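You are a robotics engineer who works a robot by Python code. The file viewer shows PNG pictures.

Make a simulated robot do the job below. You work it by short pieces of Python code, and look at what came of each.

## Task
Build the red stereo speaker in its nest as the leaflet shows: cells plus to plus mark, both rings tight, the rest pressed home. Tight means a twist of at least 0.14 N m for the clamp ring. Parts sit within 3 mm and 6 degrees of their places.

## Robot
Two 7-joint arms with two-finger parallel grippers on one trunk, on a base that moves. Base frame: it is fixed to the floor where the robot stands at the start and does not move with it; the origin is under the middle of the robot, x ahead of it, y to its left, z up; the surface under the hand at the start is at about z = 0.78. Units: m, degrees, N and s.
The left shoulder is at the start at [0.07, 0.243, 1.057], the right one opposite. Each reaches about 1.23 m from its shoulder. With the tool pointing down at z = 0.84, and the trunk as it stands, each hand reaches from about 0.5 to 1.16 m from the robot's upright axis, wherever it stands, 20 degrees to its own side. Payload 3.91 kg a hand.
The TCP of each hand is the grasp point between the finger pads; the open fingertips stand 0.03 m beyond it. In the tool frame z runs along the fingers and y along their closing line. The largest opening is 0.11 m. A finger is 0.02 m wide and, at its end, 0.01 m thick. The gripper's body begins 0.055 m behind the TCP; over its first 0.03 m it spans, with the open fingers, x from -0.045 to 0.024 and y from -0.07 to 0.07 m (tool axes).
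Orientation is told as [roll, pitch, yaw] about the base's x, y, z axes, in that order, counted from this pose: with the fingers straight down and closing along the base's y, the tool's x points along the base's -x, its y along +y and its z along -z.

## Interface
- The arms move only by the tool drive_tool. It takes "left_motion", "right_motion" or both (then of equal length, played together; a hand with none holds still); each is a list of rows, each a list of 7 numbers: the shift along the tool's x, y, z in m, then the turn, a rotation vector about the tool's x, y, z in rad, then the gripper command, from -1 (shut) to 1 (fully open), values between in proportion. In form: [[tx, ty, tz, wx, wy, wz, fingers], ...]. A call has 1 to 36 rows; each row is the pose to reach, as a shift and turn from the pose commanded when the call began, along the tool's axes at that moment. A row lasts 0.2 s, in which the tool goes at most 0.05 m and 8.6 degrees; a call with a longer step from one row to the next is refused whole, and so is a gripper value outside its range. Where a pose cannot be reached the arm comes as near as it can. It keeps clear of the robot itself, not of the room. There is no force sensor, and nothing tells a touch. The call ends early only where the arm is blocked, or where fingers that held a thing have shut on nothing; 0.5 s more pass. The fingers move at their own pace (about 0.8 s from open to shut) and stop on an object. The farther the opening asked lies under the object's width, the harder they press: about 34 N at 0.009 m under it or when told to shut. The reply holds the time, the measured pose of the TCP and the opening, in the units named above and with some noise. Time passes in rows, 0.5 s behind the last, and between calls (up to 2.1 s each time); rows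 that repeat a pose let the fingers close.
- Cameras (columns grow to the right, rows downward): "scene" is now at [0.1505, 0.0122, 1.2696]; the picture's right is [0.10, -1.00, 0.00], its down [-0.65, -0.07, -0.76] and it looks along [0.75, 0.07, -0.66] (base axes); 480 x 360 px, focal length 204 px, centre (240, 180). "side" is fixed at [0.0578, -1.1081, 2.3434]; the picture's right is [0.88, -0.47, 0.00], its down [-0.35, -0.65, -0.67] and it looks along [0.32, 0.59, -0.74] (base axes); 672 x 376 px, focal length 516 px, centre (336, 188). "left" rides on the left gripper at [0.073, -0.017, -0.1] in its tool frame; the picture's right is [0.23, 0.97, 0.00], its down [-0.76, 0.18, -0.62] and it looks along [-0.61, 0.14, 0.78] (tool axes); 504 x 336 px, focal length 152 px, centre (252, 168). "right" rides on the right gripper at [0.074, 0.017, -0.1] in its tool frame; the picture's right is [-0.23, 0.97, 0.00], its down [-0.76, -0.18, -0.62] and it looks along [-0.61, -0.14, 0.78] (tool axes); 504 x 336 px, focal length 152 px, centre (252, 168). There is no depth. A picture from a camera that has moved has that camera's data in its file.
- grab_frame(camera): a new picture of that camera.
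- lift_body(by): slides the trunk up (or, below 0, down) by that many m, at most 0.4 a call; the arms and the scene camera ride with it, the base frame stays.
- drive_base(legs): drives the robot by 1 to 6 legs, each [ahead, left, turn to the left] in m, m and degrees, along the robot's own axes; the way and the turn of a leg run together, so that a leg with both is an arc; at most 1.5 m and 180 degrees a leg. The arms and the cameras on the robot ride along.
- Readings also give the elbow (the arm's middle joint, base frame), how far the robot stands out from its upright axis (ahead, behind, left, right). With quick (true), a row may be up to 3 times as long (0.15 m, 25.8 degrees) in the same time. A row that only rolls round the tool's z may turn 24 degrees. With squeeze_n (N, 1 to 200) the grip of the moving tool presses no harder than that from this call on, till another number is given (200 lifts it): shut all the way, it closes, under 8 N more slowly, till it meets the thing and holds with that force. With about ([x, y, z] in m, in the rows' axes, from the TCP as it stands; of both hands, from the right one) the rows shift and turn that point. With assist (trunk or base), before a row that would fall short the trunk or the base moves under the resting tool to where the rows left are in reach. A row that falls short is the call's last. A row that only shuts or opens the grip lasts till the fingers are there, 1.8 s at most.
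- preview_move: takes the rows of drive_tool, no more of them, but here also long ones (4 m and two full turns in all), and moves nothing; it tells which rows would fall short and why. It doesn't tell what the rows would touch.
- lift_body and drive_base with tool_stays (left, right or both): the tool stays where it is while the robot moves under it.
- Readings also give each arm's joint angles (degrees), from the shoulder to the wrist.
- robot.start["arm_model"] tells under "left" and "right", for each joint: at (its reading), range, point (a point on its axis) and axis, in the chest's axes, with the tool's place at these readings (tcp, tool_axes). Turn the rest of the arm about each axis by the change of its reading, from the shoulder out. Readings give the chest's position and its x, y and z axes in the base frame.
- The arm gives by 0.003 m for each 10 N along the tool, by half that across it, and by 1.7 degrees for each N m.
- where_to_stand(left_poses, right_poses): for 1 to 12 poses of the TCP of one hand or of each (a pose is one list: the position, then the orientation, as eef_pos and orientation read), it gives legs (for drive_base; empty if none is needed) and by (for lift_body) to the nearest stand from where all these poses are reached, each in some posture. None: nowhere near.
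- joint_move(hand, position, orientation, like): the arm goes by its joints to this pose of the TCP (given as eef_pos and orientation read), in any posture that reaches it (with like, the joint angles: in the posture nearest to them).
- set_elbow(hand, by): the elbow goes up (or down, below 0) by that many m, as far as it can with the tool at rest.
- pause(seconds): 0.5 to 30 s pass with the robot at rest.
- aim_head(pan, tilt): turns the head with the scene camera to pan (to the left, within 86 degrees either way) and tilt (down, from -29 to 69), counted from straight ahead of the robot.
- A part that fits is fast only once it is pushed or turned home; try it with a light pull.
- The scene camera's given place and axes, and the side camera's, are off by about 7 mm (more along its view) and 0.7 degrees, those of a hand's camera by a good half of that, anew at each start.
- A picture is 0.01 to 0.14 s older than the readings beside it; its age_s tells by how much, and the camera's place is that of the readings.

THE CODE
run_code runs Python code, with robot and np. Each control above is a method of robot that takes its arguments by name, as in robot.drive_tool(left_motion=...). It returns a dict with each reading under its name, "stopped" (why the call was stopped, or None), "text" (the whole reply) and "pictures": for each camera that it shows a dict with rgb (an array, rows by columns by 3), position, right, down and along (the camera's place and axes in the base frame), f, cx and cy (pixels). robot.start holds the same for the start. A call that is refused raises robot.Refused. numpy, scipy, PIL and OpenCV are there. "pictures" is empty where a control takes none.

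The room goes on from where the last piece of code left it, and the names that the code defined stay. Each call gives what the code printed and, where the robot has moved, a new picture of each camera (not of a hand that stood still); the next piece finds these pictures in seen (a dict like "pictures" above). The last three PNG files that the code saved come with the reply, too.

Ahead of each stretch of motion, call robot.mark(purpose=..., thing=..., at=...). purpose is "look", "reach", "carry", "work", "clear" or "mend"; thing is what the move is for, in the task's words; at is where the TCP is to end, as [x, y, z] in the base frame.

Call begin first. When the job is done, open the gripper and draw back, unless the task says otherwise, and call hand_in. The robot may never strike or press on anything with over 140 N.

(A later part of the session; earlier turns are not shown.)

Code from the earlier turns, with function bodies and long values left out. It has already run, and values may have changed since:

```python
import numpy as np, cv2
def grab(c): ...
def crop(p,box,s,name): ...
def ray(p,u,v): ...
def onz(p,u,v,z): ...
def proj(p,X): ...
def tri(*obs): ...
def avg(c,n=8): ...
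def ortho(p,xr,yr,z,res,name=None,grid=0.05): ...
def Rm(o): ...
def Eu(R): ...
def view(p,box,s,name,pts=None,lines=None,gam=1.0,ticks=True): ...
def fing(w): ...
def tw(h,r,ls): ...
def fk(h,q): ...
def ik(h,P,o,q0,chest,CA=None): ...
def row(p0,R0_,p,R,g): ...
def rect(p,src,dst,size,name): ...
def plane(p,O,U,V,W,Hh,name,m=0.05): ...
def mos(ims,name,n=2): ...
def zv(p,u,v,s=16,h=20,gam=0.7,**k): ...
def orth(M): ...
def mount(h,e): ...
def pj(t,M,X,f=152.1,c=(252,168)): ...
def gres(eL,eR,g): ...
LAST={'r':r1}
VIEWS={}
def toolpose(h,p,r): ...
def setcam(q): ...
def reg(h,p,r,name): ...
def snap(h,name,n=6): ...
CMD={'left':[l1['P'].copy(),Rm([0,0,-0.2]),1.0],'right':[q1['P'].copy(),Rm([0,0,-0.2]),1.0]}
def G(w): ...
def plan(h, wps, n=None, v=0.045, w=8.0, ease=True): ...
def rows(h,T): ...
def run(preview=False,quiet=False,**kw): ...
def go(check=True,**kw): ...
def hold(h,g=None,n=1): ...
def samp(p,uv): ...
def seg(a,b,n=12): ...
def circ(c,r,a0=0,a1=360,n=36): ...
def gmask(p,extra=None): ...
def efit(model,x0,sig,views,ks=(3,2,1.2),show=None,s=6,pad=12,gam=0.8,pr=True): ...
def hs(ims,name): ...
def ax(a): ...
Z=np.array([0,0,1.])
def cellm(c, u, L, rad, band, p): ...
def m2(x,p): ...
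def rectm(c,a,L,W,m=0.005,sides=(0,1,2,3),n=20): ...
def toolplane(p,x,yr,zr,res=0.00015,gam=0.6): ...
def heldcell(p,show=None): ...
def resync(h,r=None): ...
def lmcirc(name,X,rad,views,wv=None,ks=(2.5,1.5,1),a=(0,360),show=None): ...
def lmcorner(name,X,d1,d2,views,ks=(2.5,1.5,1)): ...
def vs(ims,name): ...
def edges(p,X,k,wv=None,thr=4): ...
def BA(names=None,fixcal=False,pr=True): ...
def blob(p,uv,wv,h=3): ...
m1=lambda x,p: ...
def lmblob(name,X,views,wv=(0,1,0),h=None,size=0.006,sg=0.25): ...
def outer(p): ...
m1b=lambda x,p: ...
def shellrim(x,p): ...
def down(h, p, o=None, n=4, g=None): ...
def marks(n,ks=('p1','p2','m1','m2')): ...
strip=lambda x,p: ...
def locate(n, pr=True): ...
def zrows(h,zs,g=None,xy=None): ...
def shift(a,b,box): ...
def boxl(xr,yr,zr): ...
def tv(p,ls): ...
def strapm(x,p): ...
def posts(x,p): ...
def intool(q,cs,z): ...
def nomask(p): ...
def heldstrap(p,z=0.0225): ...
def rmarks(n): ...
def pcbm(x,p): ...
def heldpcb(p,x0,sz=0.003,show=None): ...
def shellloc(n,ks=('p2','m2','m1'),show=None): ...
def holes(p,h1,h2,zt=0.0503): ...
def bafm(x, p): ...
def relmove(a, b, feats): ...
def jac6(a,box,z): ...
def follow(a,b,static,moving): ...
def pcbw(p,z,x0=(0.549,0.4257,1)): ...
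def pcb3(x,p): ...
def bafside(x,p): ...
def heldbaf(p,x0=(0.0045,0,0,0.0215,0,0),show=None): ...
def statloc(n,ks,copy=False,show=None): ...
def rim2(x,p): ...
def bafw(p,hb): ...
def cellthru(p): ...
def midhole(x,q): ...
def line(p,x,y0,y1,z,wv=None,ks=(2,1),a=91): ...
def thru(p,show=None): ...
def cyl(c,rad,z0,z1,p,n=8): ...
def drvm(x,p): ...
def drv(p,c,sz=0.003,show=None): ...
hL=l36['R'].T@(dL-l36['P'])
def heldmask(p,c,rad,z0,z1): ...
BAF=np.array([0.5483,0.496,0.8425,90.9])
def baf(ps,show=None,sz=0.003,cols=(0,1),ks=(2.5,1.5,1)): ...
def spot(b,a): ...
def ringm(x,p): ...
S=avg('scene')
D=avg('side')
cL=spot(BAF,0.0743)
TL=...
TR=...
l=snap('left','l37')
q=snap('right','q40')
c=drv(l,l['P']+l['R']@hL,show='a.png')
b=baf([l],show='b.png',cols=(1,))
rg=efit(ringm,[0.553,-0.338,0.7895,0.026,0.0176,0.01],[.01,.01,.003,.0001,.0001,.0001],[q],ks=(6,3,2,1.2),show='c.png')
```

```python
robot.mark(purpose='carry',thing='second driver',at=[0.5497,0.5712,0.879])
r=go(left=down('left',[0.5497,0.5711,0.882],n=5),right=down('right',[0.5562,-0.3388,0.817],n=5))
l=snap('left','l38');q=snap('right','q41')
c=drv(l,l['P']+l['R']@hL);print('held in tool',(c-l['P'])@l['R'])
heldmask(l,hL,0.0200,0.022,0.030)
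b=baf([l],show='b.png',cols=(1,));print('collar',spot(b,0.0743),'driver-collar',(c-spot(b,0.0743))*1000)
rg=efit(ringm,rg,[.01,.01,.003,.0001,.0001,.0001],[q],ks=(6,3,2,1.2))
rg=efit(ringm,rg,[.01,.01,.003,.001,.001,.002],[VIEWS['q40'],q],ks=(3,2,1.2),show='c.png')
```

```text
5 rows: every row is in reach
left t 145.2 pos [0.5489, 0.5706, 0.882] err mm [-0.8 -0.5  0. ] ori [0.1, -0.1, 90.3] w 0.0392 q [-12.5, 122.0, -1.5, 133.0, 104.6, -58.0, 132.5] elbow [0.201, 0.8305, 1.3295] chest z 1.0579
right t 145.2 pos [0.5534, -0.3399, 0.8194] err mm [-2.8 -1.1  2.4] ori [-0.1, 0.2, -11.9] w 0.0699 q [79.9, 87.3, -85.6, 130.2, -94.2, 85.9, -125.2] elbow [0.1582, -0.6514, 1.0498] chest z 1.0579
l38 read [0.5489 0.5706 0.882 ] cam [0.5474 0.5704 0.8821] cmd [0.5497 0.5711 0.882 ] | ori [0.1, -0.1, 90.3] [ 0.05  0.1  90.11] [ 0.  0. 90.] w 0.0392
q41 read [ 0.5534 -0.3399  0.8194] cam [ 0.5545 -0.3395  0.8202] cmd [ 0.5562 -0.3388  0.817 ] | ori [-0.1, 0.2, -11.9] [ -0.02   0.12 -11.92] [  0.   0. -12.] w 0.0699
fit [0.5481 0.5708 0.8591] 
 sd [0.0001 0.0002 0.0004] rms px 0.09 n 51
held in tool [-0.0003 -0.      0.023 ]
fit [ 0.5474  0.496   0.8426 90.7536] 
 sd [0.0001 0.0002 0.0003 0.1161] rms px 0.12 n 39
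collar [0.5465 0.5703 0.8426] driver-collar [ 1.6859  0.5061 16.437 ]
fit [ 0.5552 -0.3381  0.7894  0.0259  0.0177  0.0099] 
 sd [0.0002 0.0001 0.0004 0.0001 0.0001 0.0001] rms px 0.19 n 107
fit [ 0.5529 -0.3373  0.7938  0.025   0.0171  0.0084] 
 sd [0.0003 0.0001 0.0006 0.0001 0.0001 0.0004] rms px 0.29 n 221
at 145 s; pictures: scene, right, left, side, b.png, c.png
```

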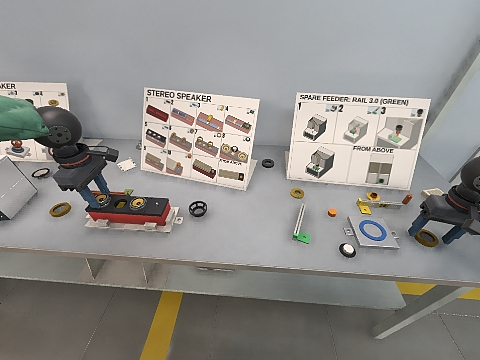

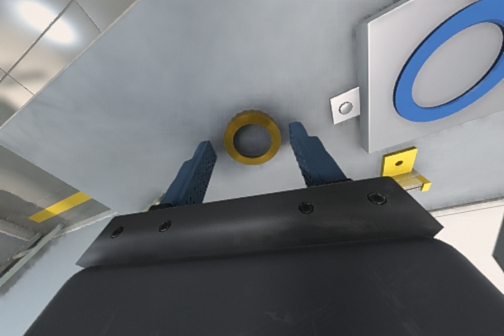

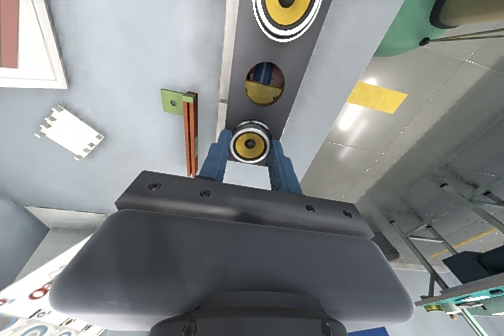

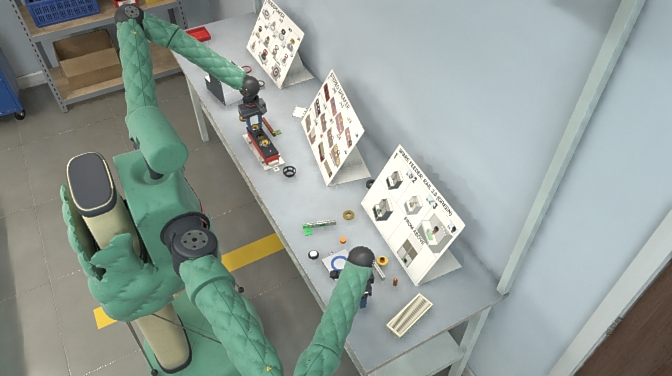

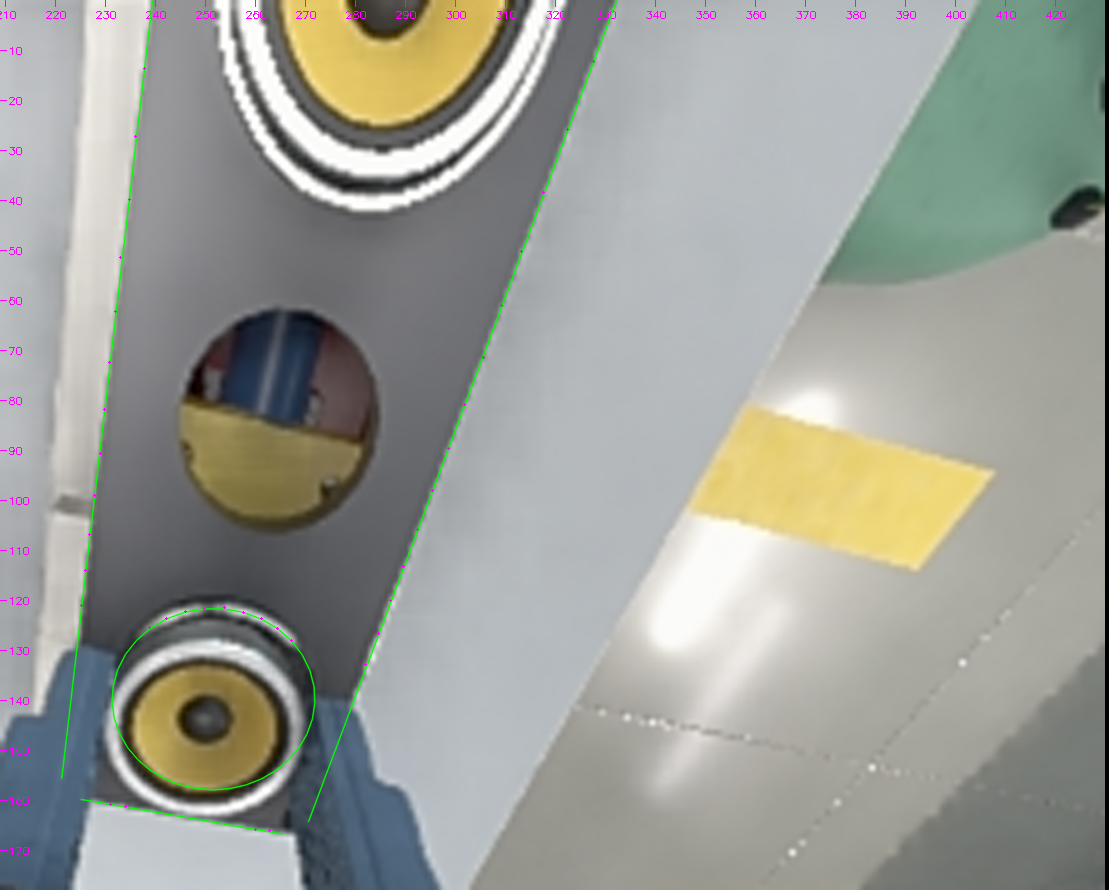

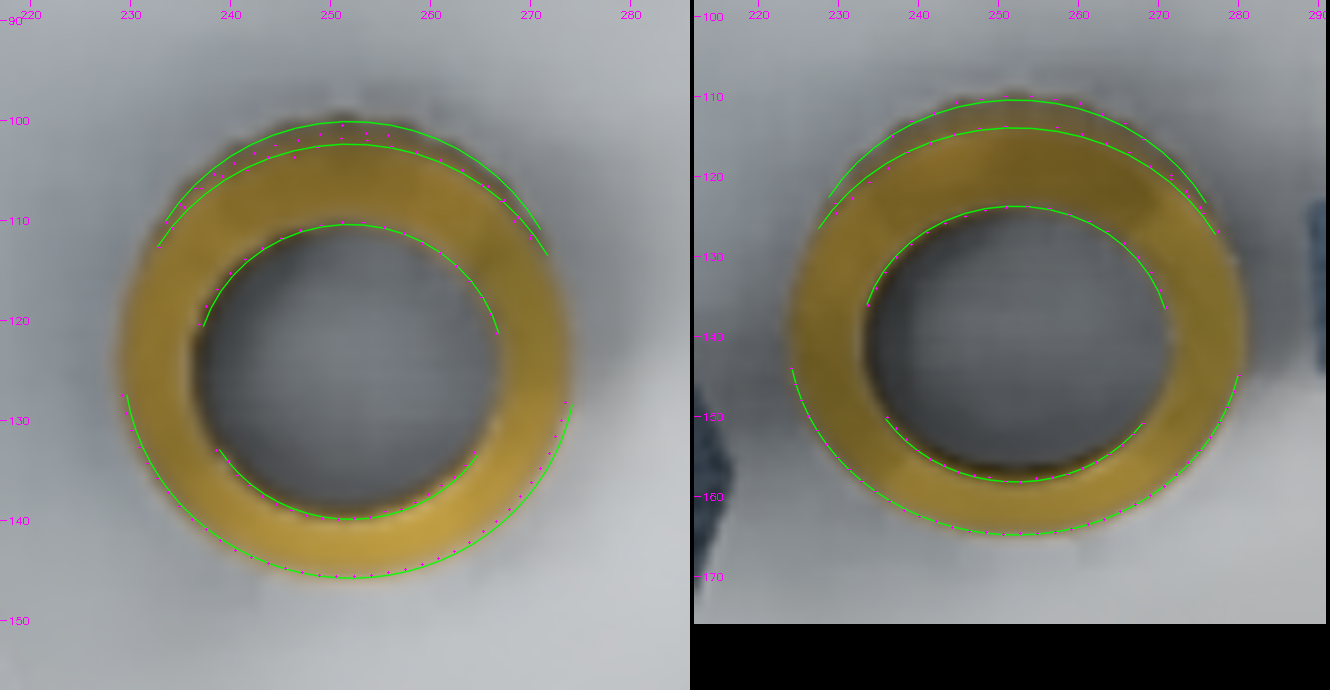

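```python
r=go(left=zrows('left',[0.8815,0.8805,0.878,0.876],xy=[0.5482,0.5707]),right=zrows('right',[0.814,0.812,0.811,0.8105],xy=[0.5564,-0.3373]))
l=snap('left','l39');q=snap('right','q42')
c=drv(l,l['P']+l['R']@hL);print('held in tool',(c-l['P'])@l['R'])
heldmask(l,hL,0.0200,0.022,0.026)
b=baf([l],show='b.png',cols=(1,));print('collar',spot(b,0.0743),'driver-collar',(c-spot(b,0.0743))*1000)
rg=efit(ringm,[0.555,-0.338,0.7895,0.026,0.0176,0.01],[.01,.01,.003,.0001,.0001,.0001],[q],ks=(6,3,2,1.2));print((rg[:3]-q['P'])@q['R'])
```

```text
4 rows: every row is in reach
left t 146.5 pos [0.5467, 0.5698, 0.8778] err mm [-1.5 -0.9  1.8] ori [0.0, -0.1, 90.3] w 0.0392 q [-12.8, 121.9, -1.5, 133.1, 104.2, -57.7, 132.7] elbow [0.201, 0.8313, 1.3268] chest z 1.0579
right t 146.5 pos [0.5542, -0.3374, 0.8102] err mm [-2.2 -0.1 -0.3] ori [-0.1, 0.2, -11.9] w 0.0699 q [79.3, 87.0, -85.9, 130.2, -94.9, 85.2, -124.9] elbow [0.1619, -0.6476, 1.0468] chest z 1.0579
l39 read [0.5467 0.5698 0.8778] cam [0.5471 0.5706 0.879 ] cmd [0.5482 0.5707 0.876 ] | ori [0.0, -0.1, 90.3] [ 0.06  0.05 90.12] [ 0.  0. 90.] w 0.0392
q42 read [ 0.5542 -0.3374  0.8102] cam [ 0.5538 -0.3382  0.8129] cmd [ 0.5564 -0.3373  0.8105] | ori [-0.1, 0.2, -11.9] [ -0.12   0.06 -11.89] [  0.   0. -12.] w 0.0699
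fit [0.5469 0.5704 0.8555] 
 sd [0.0001 0.0002 0.0004] rms px 0.10 n 52
held in tool [-0.0002 -0.      0.023 ]
fit [ 0.5474  0.4958  0.8422 90.789 ] 
 sd [0.0001 0.0002 0.0003 0.1157] rms px 0.14 n 42
collar [0.5464 0.5701 0.8422] driver-collar [ 0.5136  0.3342 13.274 ]
fit [ 0.5552 -0.3378  0.7888  0.026   0.0176  0.01  ] 
 sd [0.0002 0.0001 0.0004 0.0001 0.0001 0.0001] rms px 0.20 n 101
[-0.0012  0.0003  0.0227]
at 146 s; pictures: scene, right, left, side, b.png
```

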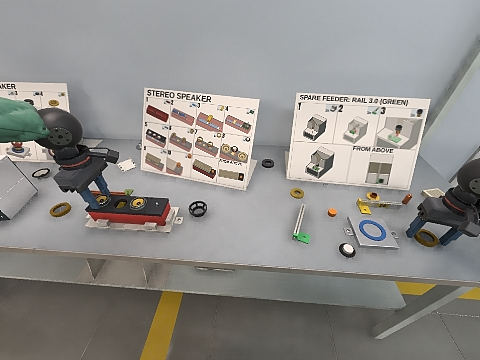

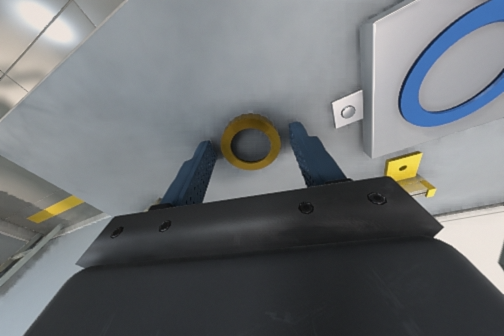

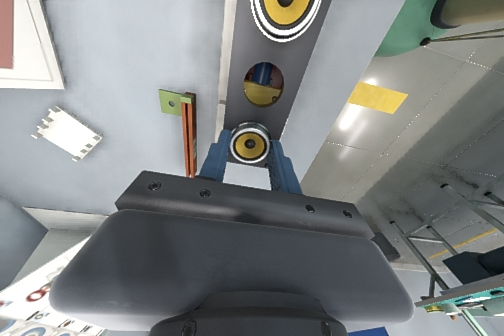

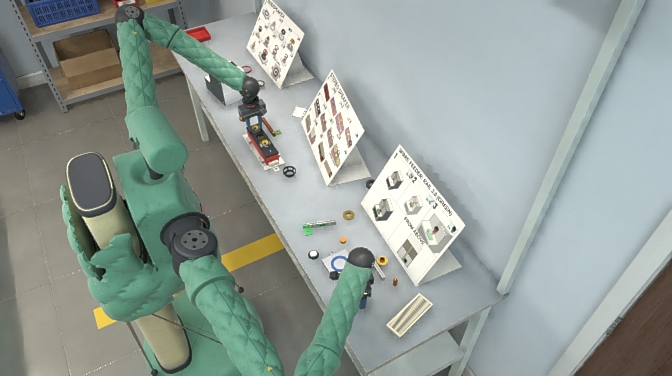

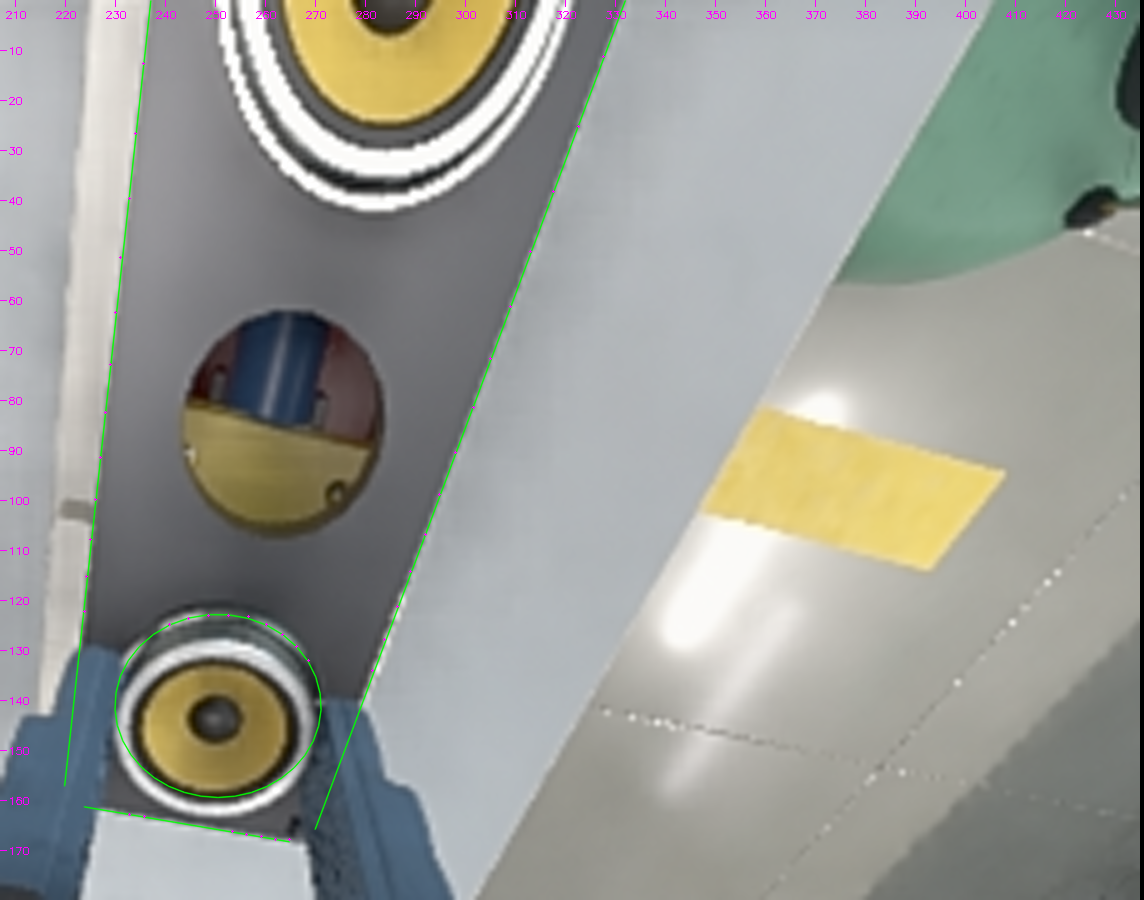

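```python
robot.mark(purpose='work',thing='second driver (right hand grips a clamp ring)',at=[0.548,0.5707,0.884])
TL=np.vstack([zrows('left',[0.8785]),zrows('left',[0.8785]*3,g=G(0.044))])
r=go(left=TL,right=hold('right',-1,4),squeeze_n=12)
l=snap('left','l40');q=snap('right','q43')
c=drv(l,l['P']+l['R']@hL-[0,0,0.003]);print('in tool',(c-l['P'])@l['R'])
heldmask(l,(c-l['P'])@l['R'],0.0200,0.024,0.028)
b=baf([l],show='b.png',cols=(1,));print('collar',spot(b,0.0743),'driver-collar',(c-spot(b,0.0743))*1000)
rg=efit(ringm,[0.555,-0.338,0.7895,0.026,0.0176,0.01],[.01,.01,.003,.0001,.0001,.0001],[q],ks=(6,3,2,1.2),show='c.png');print((rg[:3]-q['P'])@q['R'])
```

```text
4 rows: every row is in reach
left t 148.0 pos [0.547, 0.5697, 0.878] err mm [-1.2 -1.  -0.5] ori [0.1, -0.1, 90.3] w 0.0439 q [-12.7, 122.0, -1.6, 133.2, 104.2, -57.8, 132.8] elbow [0.2037, 0.8302, 1.3255] chest z 1.0578
right t 148.0 pos [0.5546, -0.3377, 0.8102] err mm [-1.8 -0.4 -0.3] ori [-0.1, 0.2, -11.9] w 0.0514 q [79.2, 87.1, -85.8, 130.1, -94.9, 85.3, -125.0] elbow [0.1619, -0.6476, 1.0468] chest z 1.0578
l40 read [0.547  0.5697 0.878 ] cam [0.5464 0.5706 0.879 ] cmd [0.5482 0.5707 0.8785] | ori [0.1, -0.1, 90.3] [ 0.13  0.03 90.13] [ 0.  0. 90.] w 0.0439
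q43 read [ 0.5546 -0.3377  0.8102] cam [ 0.5543 -0.3386  0.8129] cmd [ 0.5564 -0.3373  0.8105] | ori [-0.1, 0.2, -11.9] [ -0.17   0.05 -11.88] [  0.   0. -12.] w 0.0514
fit [0.5467 0.5704 0.8532] 
 sd [0.0001 0.0002 0.0004] rms px 0.10 n 60
in tool [-0.0002 -0.0001  0.0253]
fit [ 0.5474  0.4959  0.8423 91.0083] 
 sd [0.0001 0.0002 0.0003 0.1097] rms px 0.11 n 48
collar [0.5461 0.5702 0.8423] driver-collar [ 0.6808  0.2261 10.879 ]
fit [ 0.5551 -0.3384  0.7889  0.026   0.0176  0.01  ] 
 sd [0.0002 0.0001 0.0004 0.0001 0.0001 0.0001] rms px 0.20 n 90
[-0.0007 -0.0001  0.0227]
at 148 s; pictures: scene, right, left, side, b.png, c.png
```

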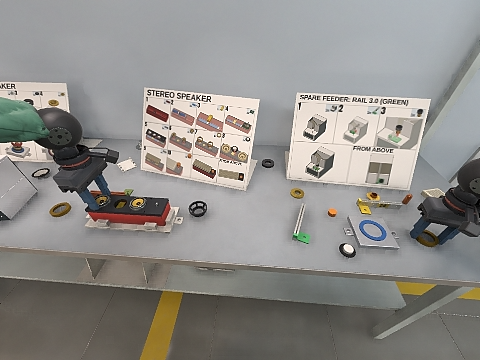

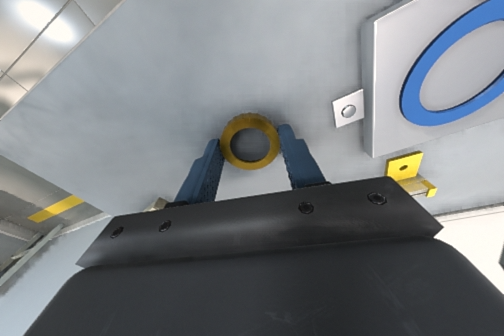

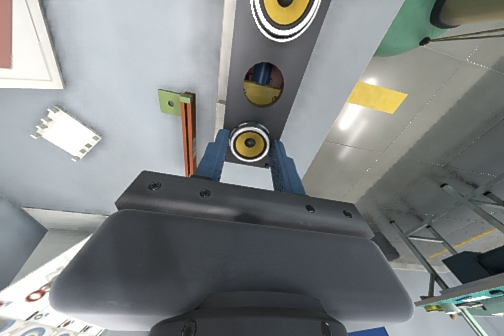

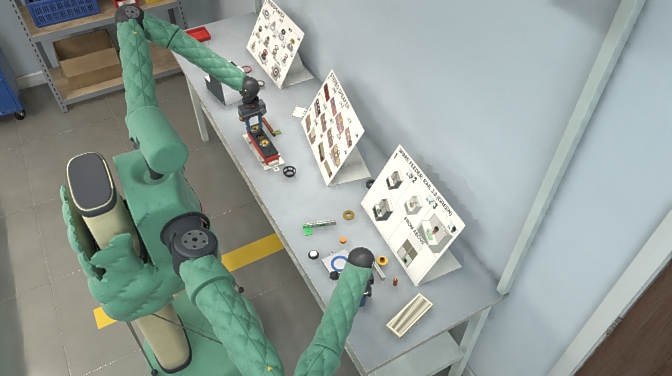

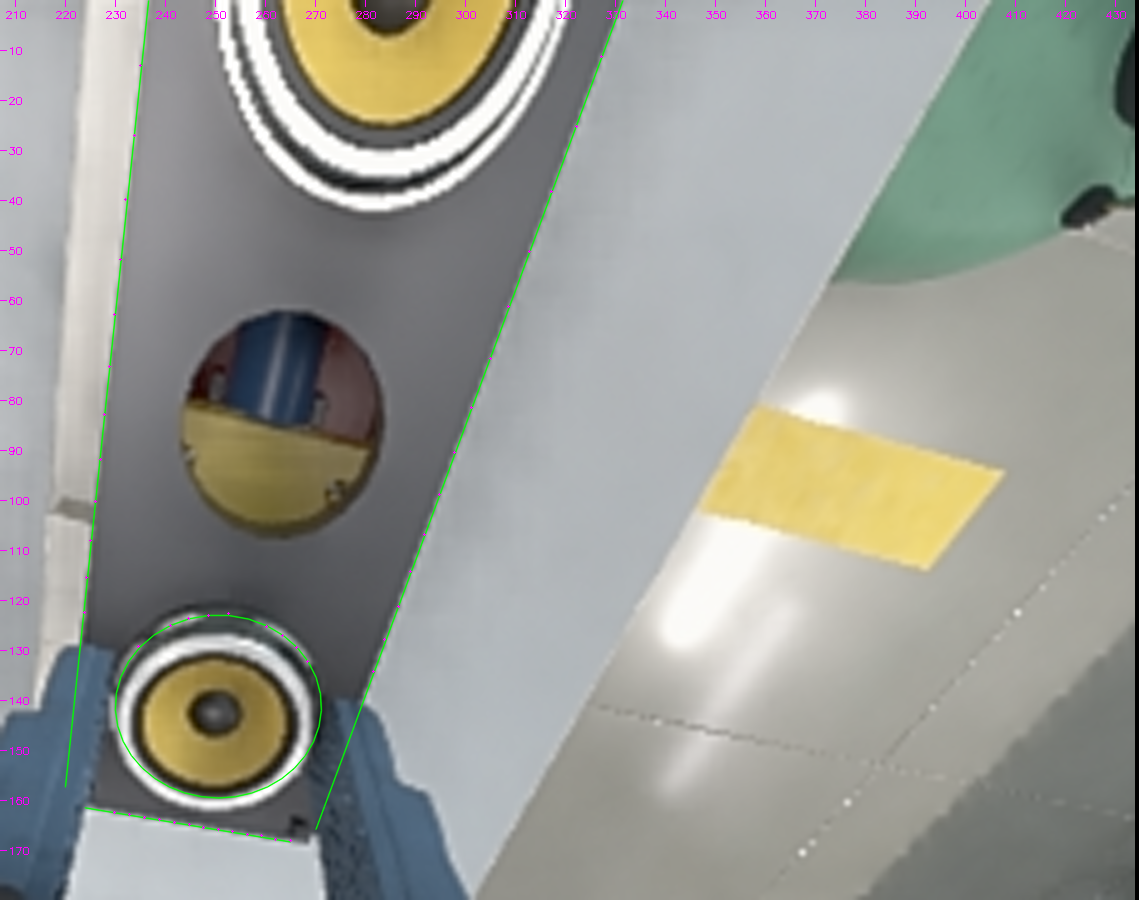

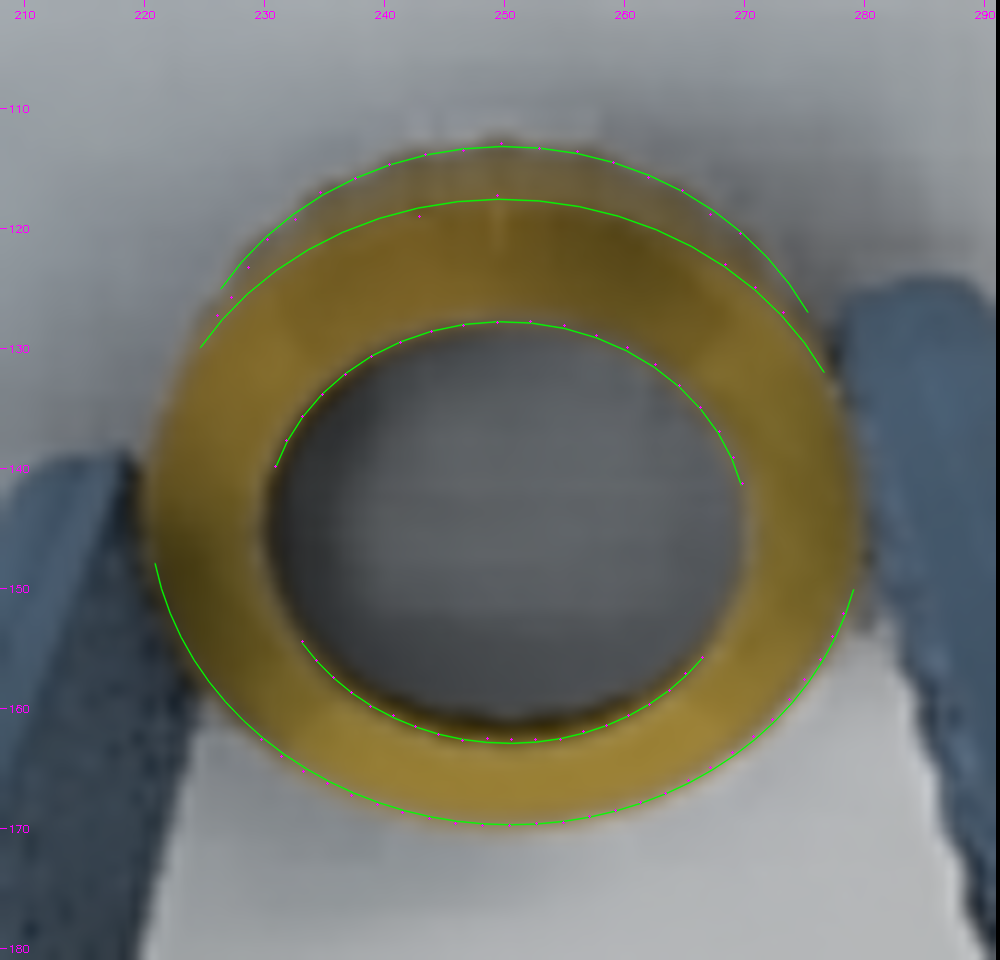

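```python
RG=[0.0257,0.0174,0.0100]
def ring(p,c,sz=0.003,show=None,ks=(4,2,1.2)): return efit(ringm,np.r_[c,RG],[.01,.01,sz,.00002,.0001,.0005],[p],ks=ks,show=show)[:3]
c=ring(q,rg[:3]);hR=(c-q['P'])@q['R'];print(hR)
robot.mark(purpose='work',thing='second driver (right hand lifts a clamp ring)',at=[0.548,0.5707,0.884])
TL=np.vstack([zrows('left',[0.888]),zrows('left',[0.889,0.888,0.884,0.880,0.877,0.8745],g=G(0.033))])
TR=plan('right',[([0.5564,-0.3373,0.85],None,None),([0.55,-0.25,0.915],0,None),([0.545,0.36,0.935],75,None),([0.549,0.45,0.925],82,None),([0.5495,0.4645,0.900],82,None)],n=24)
sv=[CMD['left'][0].copy(),CMD['left'][2]];CMD['left'][0]=TL[-1,:3].copy();CMD['left'][2]=TL[-1,6]
T2=plan('left',[([0.548,0.572,0.90],None,None),([0.551,0.64,0.91],None,G(0.06)),([0.555,0.725,0.88],100,G(0.07)),([0.555,0.738,0.835],100,G(0.07))],n=12)
CMD['left'][0],CMD['left'][2]=sv
TL=np.vstack([TL,TL[-1:],TL[-1:],T2]);print(np.round(TL[:,[0,1,2,5,6]],4));print(np.round(TR[:,[0,1,2,5]],3))
print(run(preview=True,left=TL,right=TR))
```

```text
fit [ 0.5544 -0.338   0.7902  0.0257  0.0174  0.0097] 
 sd [0.0002 0.0001 0.0003 0.     0.0001 0.0003] rms px 0.20 n 90
[0.0001 0.0001 0.0213]
[[  0.5482   0.5707   0.888   90.      -0.2   ]
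 [  0.5482   0.5707   0.889   90.      -0.4   ]
 [  0.5482   0.5707   0.888   90.      -0.4   ]
 [  0.5482   0.5707   0.884   90.      -0.4   ]
 [  0.5482   0.5707   0.88    90.      -0.4   ]
 [  0.5482   0.5707   0.877   90.      -0.4   ]
 [  0.5482   0.5707   0.8745  90.      -0.4   ]
 [  0.5482   0.5707   0.8745  90.      -0.4   ]
 [  0.5482   0.5707   0.8745  90.      -0.4   ]
 [  0.5481   0.5709   0.8857  90.      -0.4   ]
 [  0.5483   0.5787   0.9039  90.      -0.3473]
 [  0.5492   0.6007   0.9077  90.      -0.1637]
 [  0.5502   0.623    0.9095  90.       0.0011]
 [  0.5513   0.6454   0.9098  90.1028   0.1081]
 [  0.5524   0.6675   0.9068  91.9884   0.1695]
 [  0.5535   0.689    0.9008  95.0268   0.2185]
 [  0.5545   0.7095   0.8919  98.2606   0.2562]
 [  0.555    0.7265   0.8778 100.       0.2727]
 [  0.555    0.7347   0.8571 100.       0.2727]
 [  0.555    0.7375   0.8417 100.       0.2727]
 [  0.555    0.738    0.835  100.       0.2727]]
[[  0.556  -0.337   0.83  -12.   ]
 [  0.556  -0.331   0.868 -11.081]
 [  0.553  -0.302   0.894  -7.068]
 [  0.551  -0.267   0.911  -2.225]
 [  0.55   -0.228   0.917   2.958]
 [  0.549  -0.188   0.92    8.224]
 [  0.548  -0.149   0.923  13.526]
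 [  0.548  -0.11    0.925  18.837]
 [  0.547  -0.071   0.927  24.129]
 [  0.547  -0.031   0.928  29.382]
 [  0.546   0.008   0.93   34.574]
 [  0.546   0.047   0.931  39.687]
 [  0.546   0.087   0.932  44.701]
 [  0.546   0.126   0.933  49.597]
 [  0.545   0.166   0.934  54.354]
 [  0.545   0.205   0.934  58.952]
 [  0.545   0.244   0.935  63.365]
 [  0.545   0.284   0.935  67.568]
 [  0.545   0.323   0.935  71.53 ]
 [  0.545   0.362   0.935  75.216]
 [  0.546   0.402   0.933  78.861]
 [  0.549   0.441   0.928  81.753]
 [  0.549   0.46    0.911  82.   ]
 [  0.55    0.464   0.9    82.   ]]
24 rows: every row is in reach
every row is in reach
at 148 s; pictures: scene, side
```

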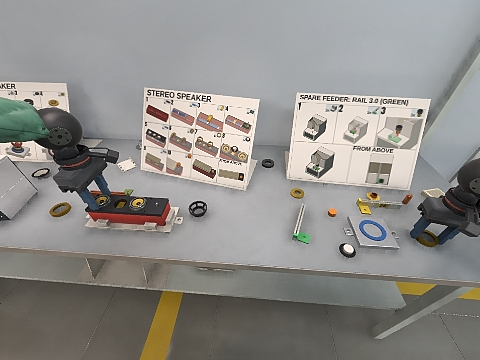

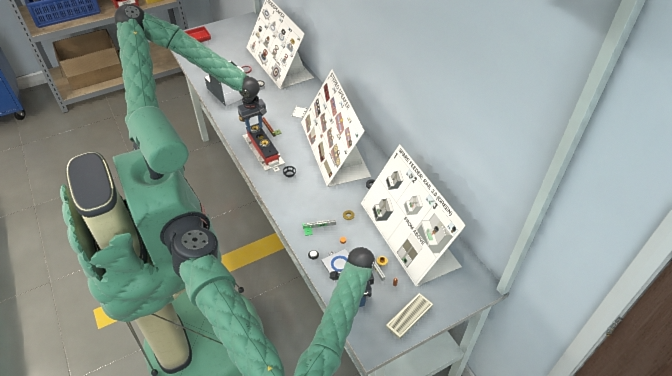

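```python
robot.mark(purpose='work',thing='second driver',at=[0.548,0.5707,0.884])
r=go(left=TL[:7]);l=snap('left','l41')
robot.mark(purpose='carry',thing='clamp ring (left hand reaches for the other ring)',at=[0.5495,0.4645,0.900])
T2=plan('left',[([0.548,0.572,0.90],None,None),([0.551,0.64,0.91],None,G(0.06)),([0.555,0.725,0.88],100,G(0.07)),([0.555,0.738,0.83],100,G(0.07))],n=16)
r=go(left=T2,right=TR)
l=snap('left','l42');q=snap('right','q44')
```

```text
7 rows: every row is in reach
left t 149.5 pos [0.5471, 0.5699, 0.8837] err mm [-1.1 -0.8  9.2] ori [0.0, -0.3, 90.1] w 0.0349 q [-12.7, 122.1, -1.2, 133.0, 104.6, -58.2, 132.6] elbow [0.2024, 0.8329, 1.3301] chest z 1.0583
l41 read [0.5471 0.5699 0.8837] cam [0.5471 0.5692 0.8837] cmd [0.5482 0.5707 0.8745] | ori [0.0, -0.3, 90.1] [-0.03 -0.13 90.27] [ 0.  0. 90.] w 0.0349
24 rows: every row is in reach
left t 155.5 pos [0.5551, 0.7371, 0.8293] err mm [ 0.1 -0.9 -0.7] ori [0.2, -0.2, 100.3] w 0.0678 q [-0.9, 116.3, -22.0, 121.6, 102.6, -58.0, 123.5] elbow [0.1419, 0.8639, 1.2824] chest z 1.0577
right t 155.5 pos [0.5476, 0.4628, 0.8991] err mm [-1.9 -1.7 -0.9] ori [0.1, 0.2, 81.8] w 0.0516 q [91.2, -4.5, -87.0, 100.9, -88.4, 92.5, -156.6] elbow [0.6381, -0.0327, 1.0714] chest z 1.0577
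l42 read [0.5551 0.7371 0.8293] cam [0.5547 0.7376 0.8296] cmd [0.555 0.738 0.83 ] | ori [0.2, -0.2, 100.3] [  0.12  -0.17 100.04] [  0.   0. 100.] w 0.0678
q44 read [0.5476 0.4628 0.8991] cam [0.5484 0.463  0.8999] cmd [0.5495 0.4645 0.9   ] | ori [0.1, 0.2, 81.8] [ 0.31  0.27 81.78] [ 0.  0. 82.] w 0.0516
at 156 s; pictures: scene, right, left, side
```

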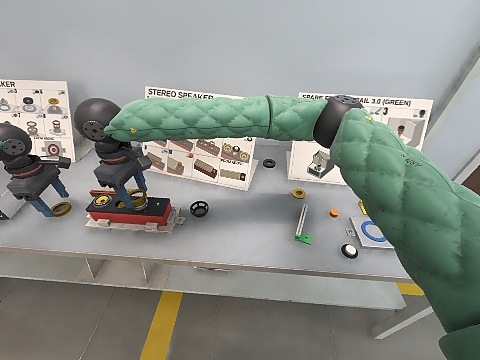

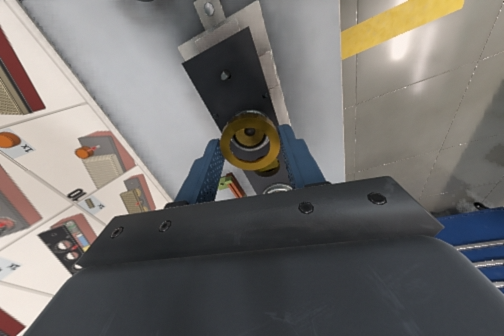

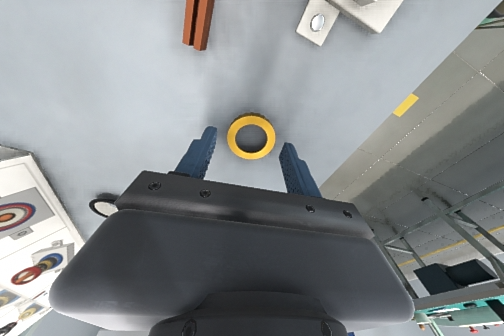

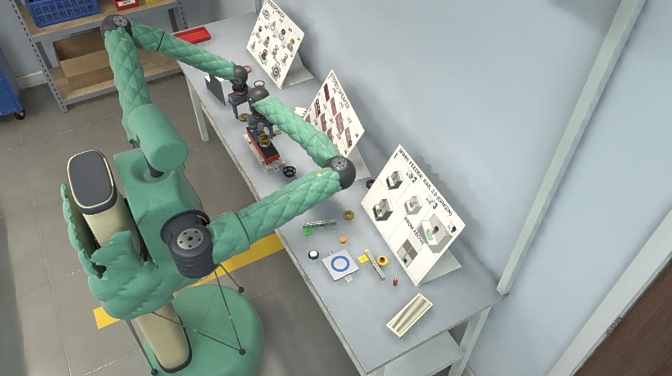

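```python
c=ring(q,q['P']+q['R']@hR,ks=(2,1.2));print('held',(c-q['P'])@q['R'])
c=q['P']+q['R']@hR
heldmask(q,hR,0.0265,0.020,0.033)
b=baf([q],show='b.png',cols=(1,));print('collar',spot(b,-0.0321),'ring-collar',(c-spot(b,-0.0321))*1000)
cl=ring(l,[0.5535,0.7374,0.7905],show='c.png');print('left ring in tool',(cl-l['P'])@l['R'],cl-l['P'])
u,v=ax(b[3])
pg=[spot(b,-0.059)+s*0.0255*v for s in(-1,1)]
view(q,(190,60,300,180),9,'a.png',lines=[seg(p,p+Z*0.005) for p in pg],gam=0.5)
```

```text
fit [0.5474 0.4625 0.8793 0.0257 0.0173 0.0095] 
 sd [0.0001 0.0002 0.0003 0.     0.0001 0.0003] rms px 0.25 n 82
held [0.0005 0.0004 0.0202]
fit [ 0.5479  0.496   0.8415 91.0776] 
 sd [0.0001 0.0001 0.0002 0.0925] rms px 0.10 n 46
collar [0.5485 0.4639 0.8415] ring-collar [-0.7456 -1.0651 36.6445]
fit [0.5536 0.7366 0.7917 0.0257 0.0173 0.0099] 
 sd [0.0001 0.0002 0.0003 0.     0.0001 0.0005] rms px 0.13 n 98
left ring in tool [0.0006 0.0013 0.0378] [-0.0013 -0.0007 -0.0378]
at 156 s; pictures: b.png, c.png, a.png
```

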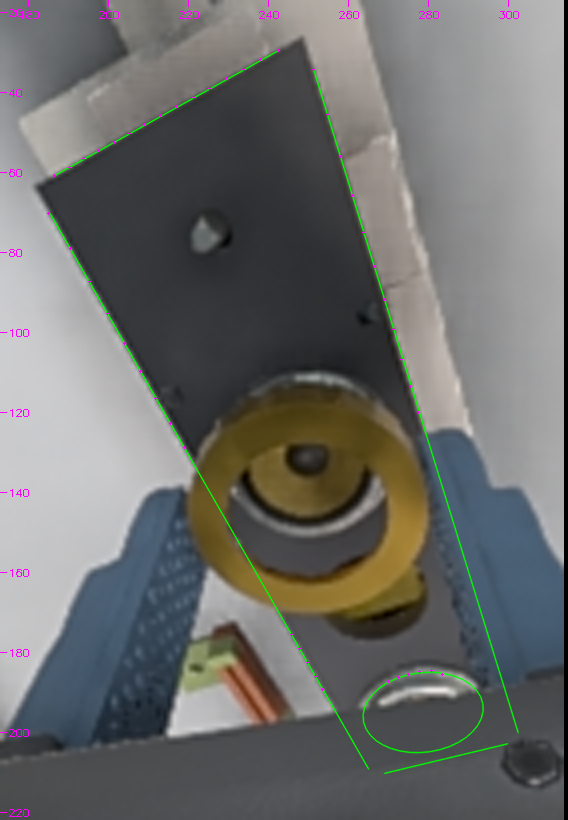

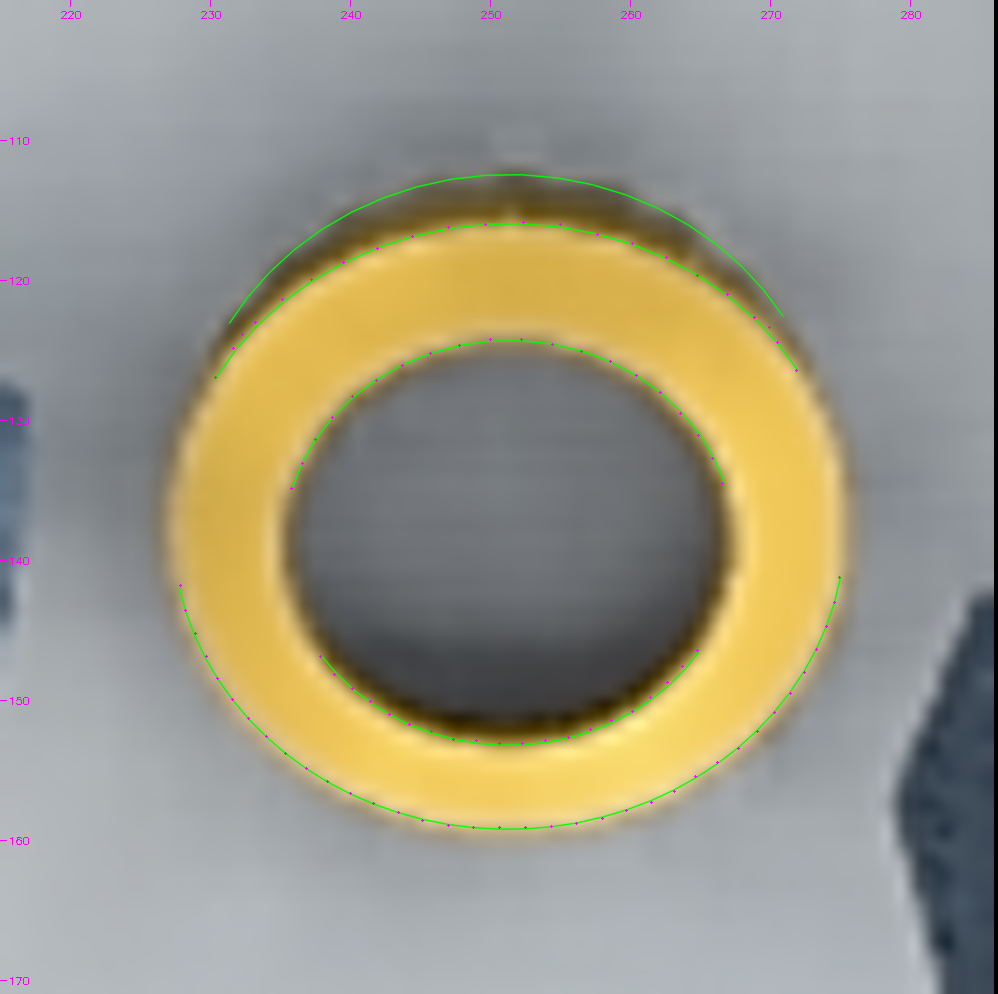

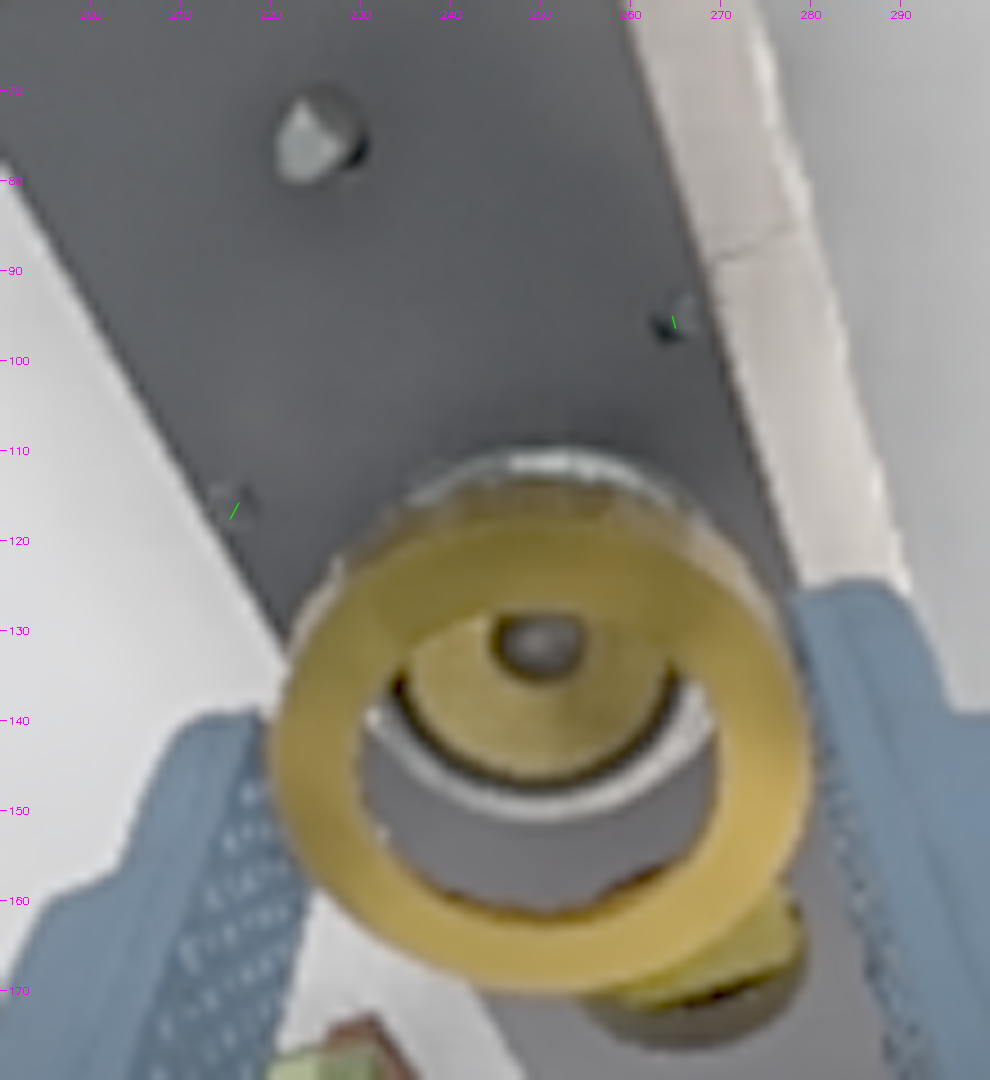

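```python
robot.mark(purpose='carry',thing='clamp ring',at=[0.550,0.4653,0.880])
r=go(left=down('left',[0.5543,0.7376,0.8135],n=4),right=down('right',[0.5500,0.4652,0.8825],n=4))
l=snap('left','l43');q=snap('right','q45')
def rchk(q,h,off,cols,show='b.png'):
    c=ring(q,q['P']+q['R']@h,ks=(2,1.2));print('held',(c-q['P'])@q['R'])
    c=q['P']+q['R']@h
    heldmask(q,h,0.0265,0.020,0.033)
    b=baf([q],show=show,cols=cols);print('collar',spot(b,off),'ring-collar',(c-spot(b,off))*1000);return b
b=rchk(q,hR,-0.0321,(1,))
cl=ring(l,cl);print('left ring in tool',(cl-l['P'])@l['R'],cl-l['P'])
```

```text
4 rows: every row is in reach
left t 156.6 pos [0.5539, 0.7361, 0.8138] err mm [-0.4 -1.5  0.3] ori [0.2, -0.2, 100.3] w 0.0678 q [-2.2, 115.4, -21.9, 121.6, 101.0, -57.2, 124.4] elbow [0.1478, 0.8652, 1.2786] chest z 1.0578
right t 156.6 pos [0.5471, 0.4631, 0.8834] err mm [-2.9 -2.1  0.9] ori [0.1, 0.2, 81.8] w 0.0516 q [90.3, -4.6, -88.1, 100.9, -89.5, 91.7, -156.5] elbow [0.6345, -0.0349, 1.0627] chest z 1.0578
l43 read [0.5539 0.7361 0.8138] cam [0.5544 0.7362 0.8129] cmd [0.5543 0.7376 0.8135] | ori [0.2, -0.2, 100.3] [  0.22  -0.18 100.14] [  0.   0. 100.] w 0.0678
q45 read [0.5471 0.4631 0.8834] cam [0.5465 0.4625 0.8832] cmd [0.55   0.4652 0.8825] | ori [0.1, 0.2, 81.8] [ 0.23  0.23 81.85] [ 0.  0. 82.] w 0.0516
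fit [0.5465 0.4622 0.863  0.0257 0.0173 0.0102] 
 sd [0.0001 0.0001 0.0003 0.     0.0001 0.0003] rms px 0.26 n 79
held [0.0006 0.0002 0.0203]
fit [ 0.5475  0.4949  0.8427 91.0959] 
 sd [0.0002 0.0001 0.0003 0.0977] rms px 0.11 n 39
collar [0.5481 0.4628 0.8427] ring-collar [-1.5163 -0.1489 19.1929]
fit [0.5536 0.7365 0.7911 0.0257 0.0173 0.0096] 
 sd [0.0001 0.0002 0.0003 0.     0.0001 0.0003] rms px 0.11 n 106
left ring in tool [-0.0004  0.0004  0.0222] [-0.0006  0.0003 -0.0222]
at 157 s; pictures: scene, right, left, side, b.png
```

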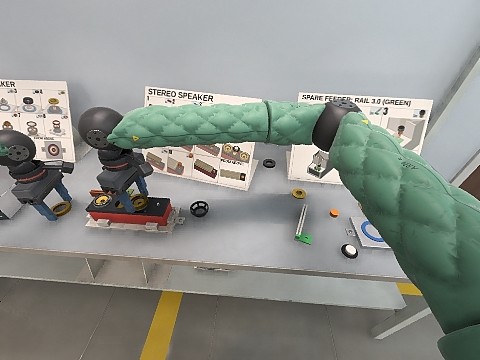

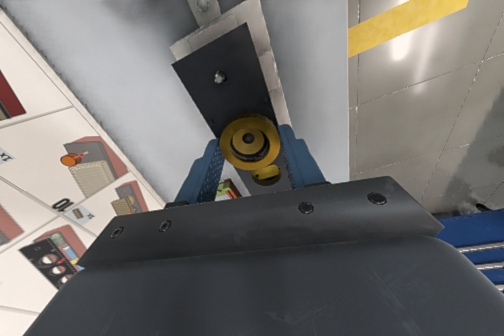

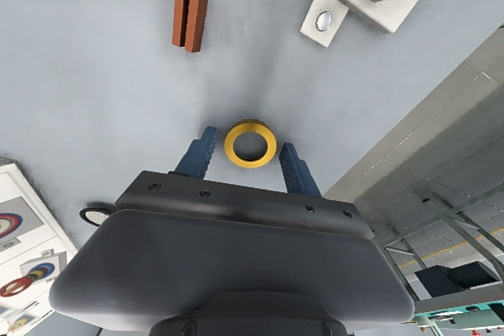

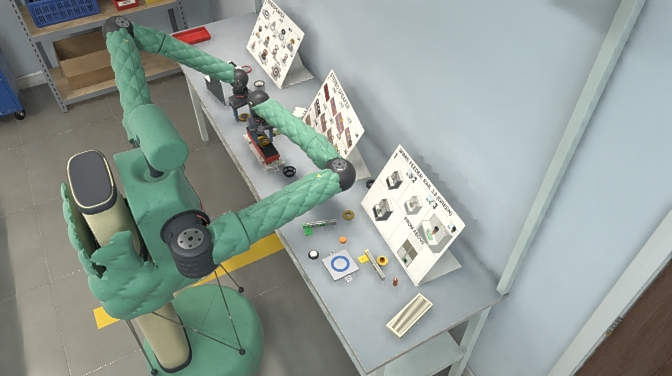

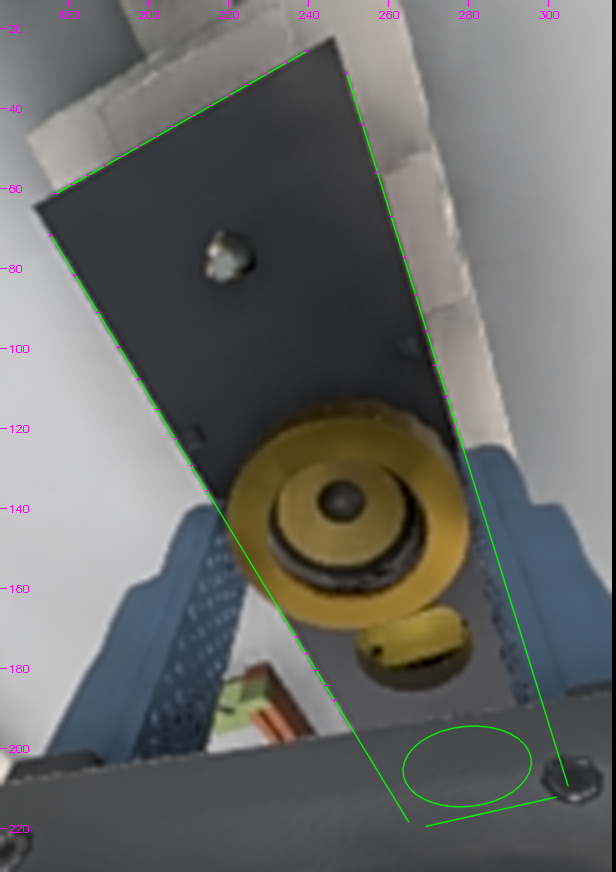

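```python
r=go(left=hold('left',-1,4),right=zrows('right',[0.882,0.8805,0.8785,0.877],xy=[0.5512,0.4654]),squeeze_n=12)
l=snap('left','l44');q=snap('right','q46')
b=rchk(q,hR,-0.0321,())
cl=ring(l,cl);hL=(cl-l['P'])@l['R'];print('left ring in tool',hL)
```

```text
4 rows: every row is in reach
left t 157.9 pos [0.5544, 0.7357, 0.8135] err mm [ 0.1 -1.9  0. ] ori [0.0, 0.0, 100.2] w 0.0507 q [-2.0, 115.3, -22.1, 121.7, 101.0, -57.0, 124.4] elbow [0.1477, 0.8687, 1.2742] chest z 1.0579
right t 157.9 pos [0.5488, 0.4631, 0.8785] err mm [-2.4 -2.3  1.5] ori [0.1, 0.1, 81.8] w 0.0516 q [90.1, -4.5, -88.3, 100.7, -89.8, 91.4, -156.8] elbow [0.6349, -0.0345, 1.0635] chest z 1.0579
l44 read [0.5544 0.7357 0.8135] cam [0.5531 0.7364 0.813 ] cmd [0.5543 0.7376 0.8135] | ori [0.0, 0.0, 100.2] [  0.06   0.03 100.18] [  0.   0. 100.] w 0.0507
q46 read [0.5488 0.4631 0.8785] cam [0.5497 0.4633 0.8818] cmd [0.5512 0.4654 0.877 ] | ori [0.1, 0.1, 81.8] [ 0.28  0.11 81.82] [ 0.  0. 82.] w 0.0516
fit [0.5489 0.4619 0.8602 0.0257 0.0174 0.01  ] 
 sd [0.0001 0.0001 0.0002 0.     0.0001 0.0003] rms px 0.24 n 93
held [0.0013 0.0001 0.0199]
fit [ 0.5486  0.4952  0.843  90.9792] 
 sd [0.0002 0.0001 0.0003 0.0961] rms px 0.16 n 39
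collar [0.5492 0.4631 0.843 ] ring-collar [-0.1481  0.053  15.8124]
fit [0.554  0.7366 0.7915 0.0257 0.0173 0.0094] 
 sd [0.0001 0.0002 0.0003 0.     0.0001 0.0003] rms px 0.13 n 93
left ring in tool [-0.0005 -0.0003  0.0217]
at 158 s; pictures: scene, right, left, side, b.png
```

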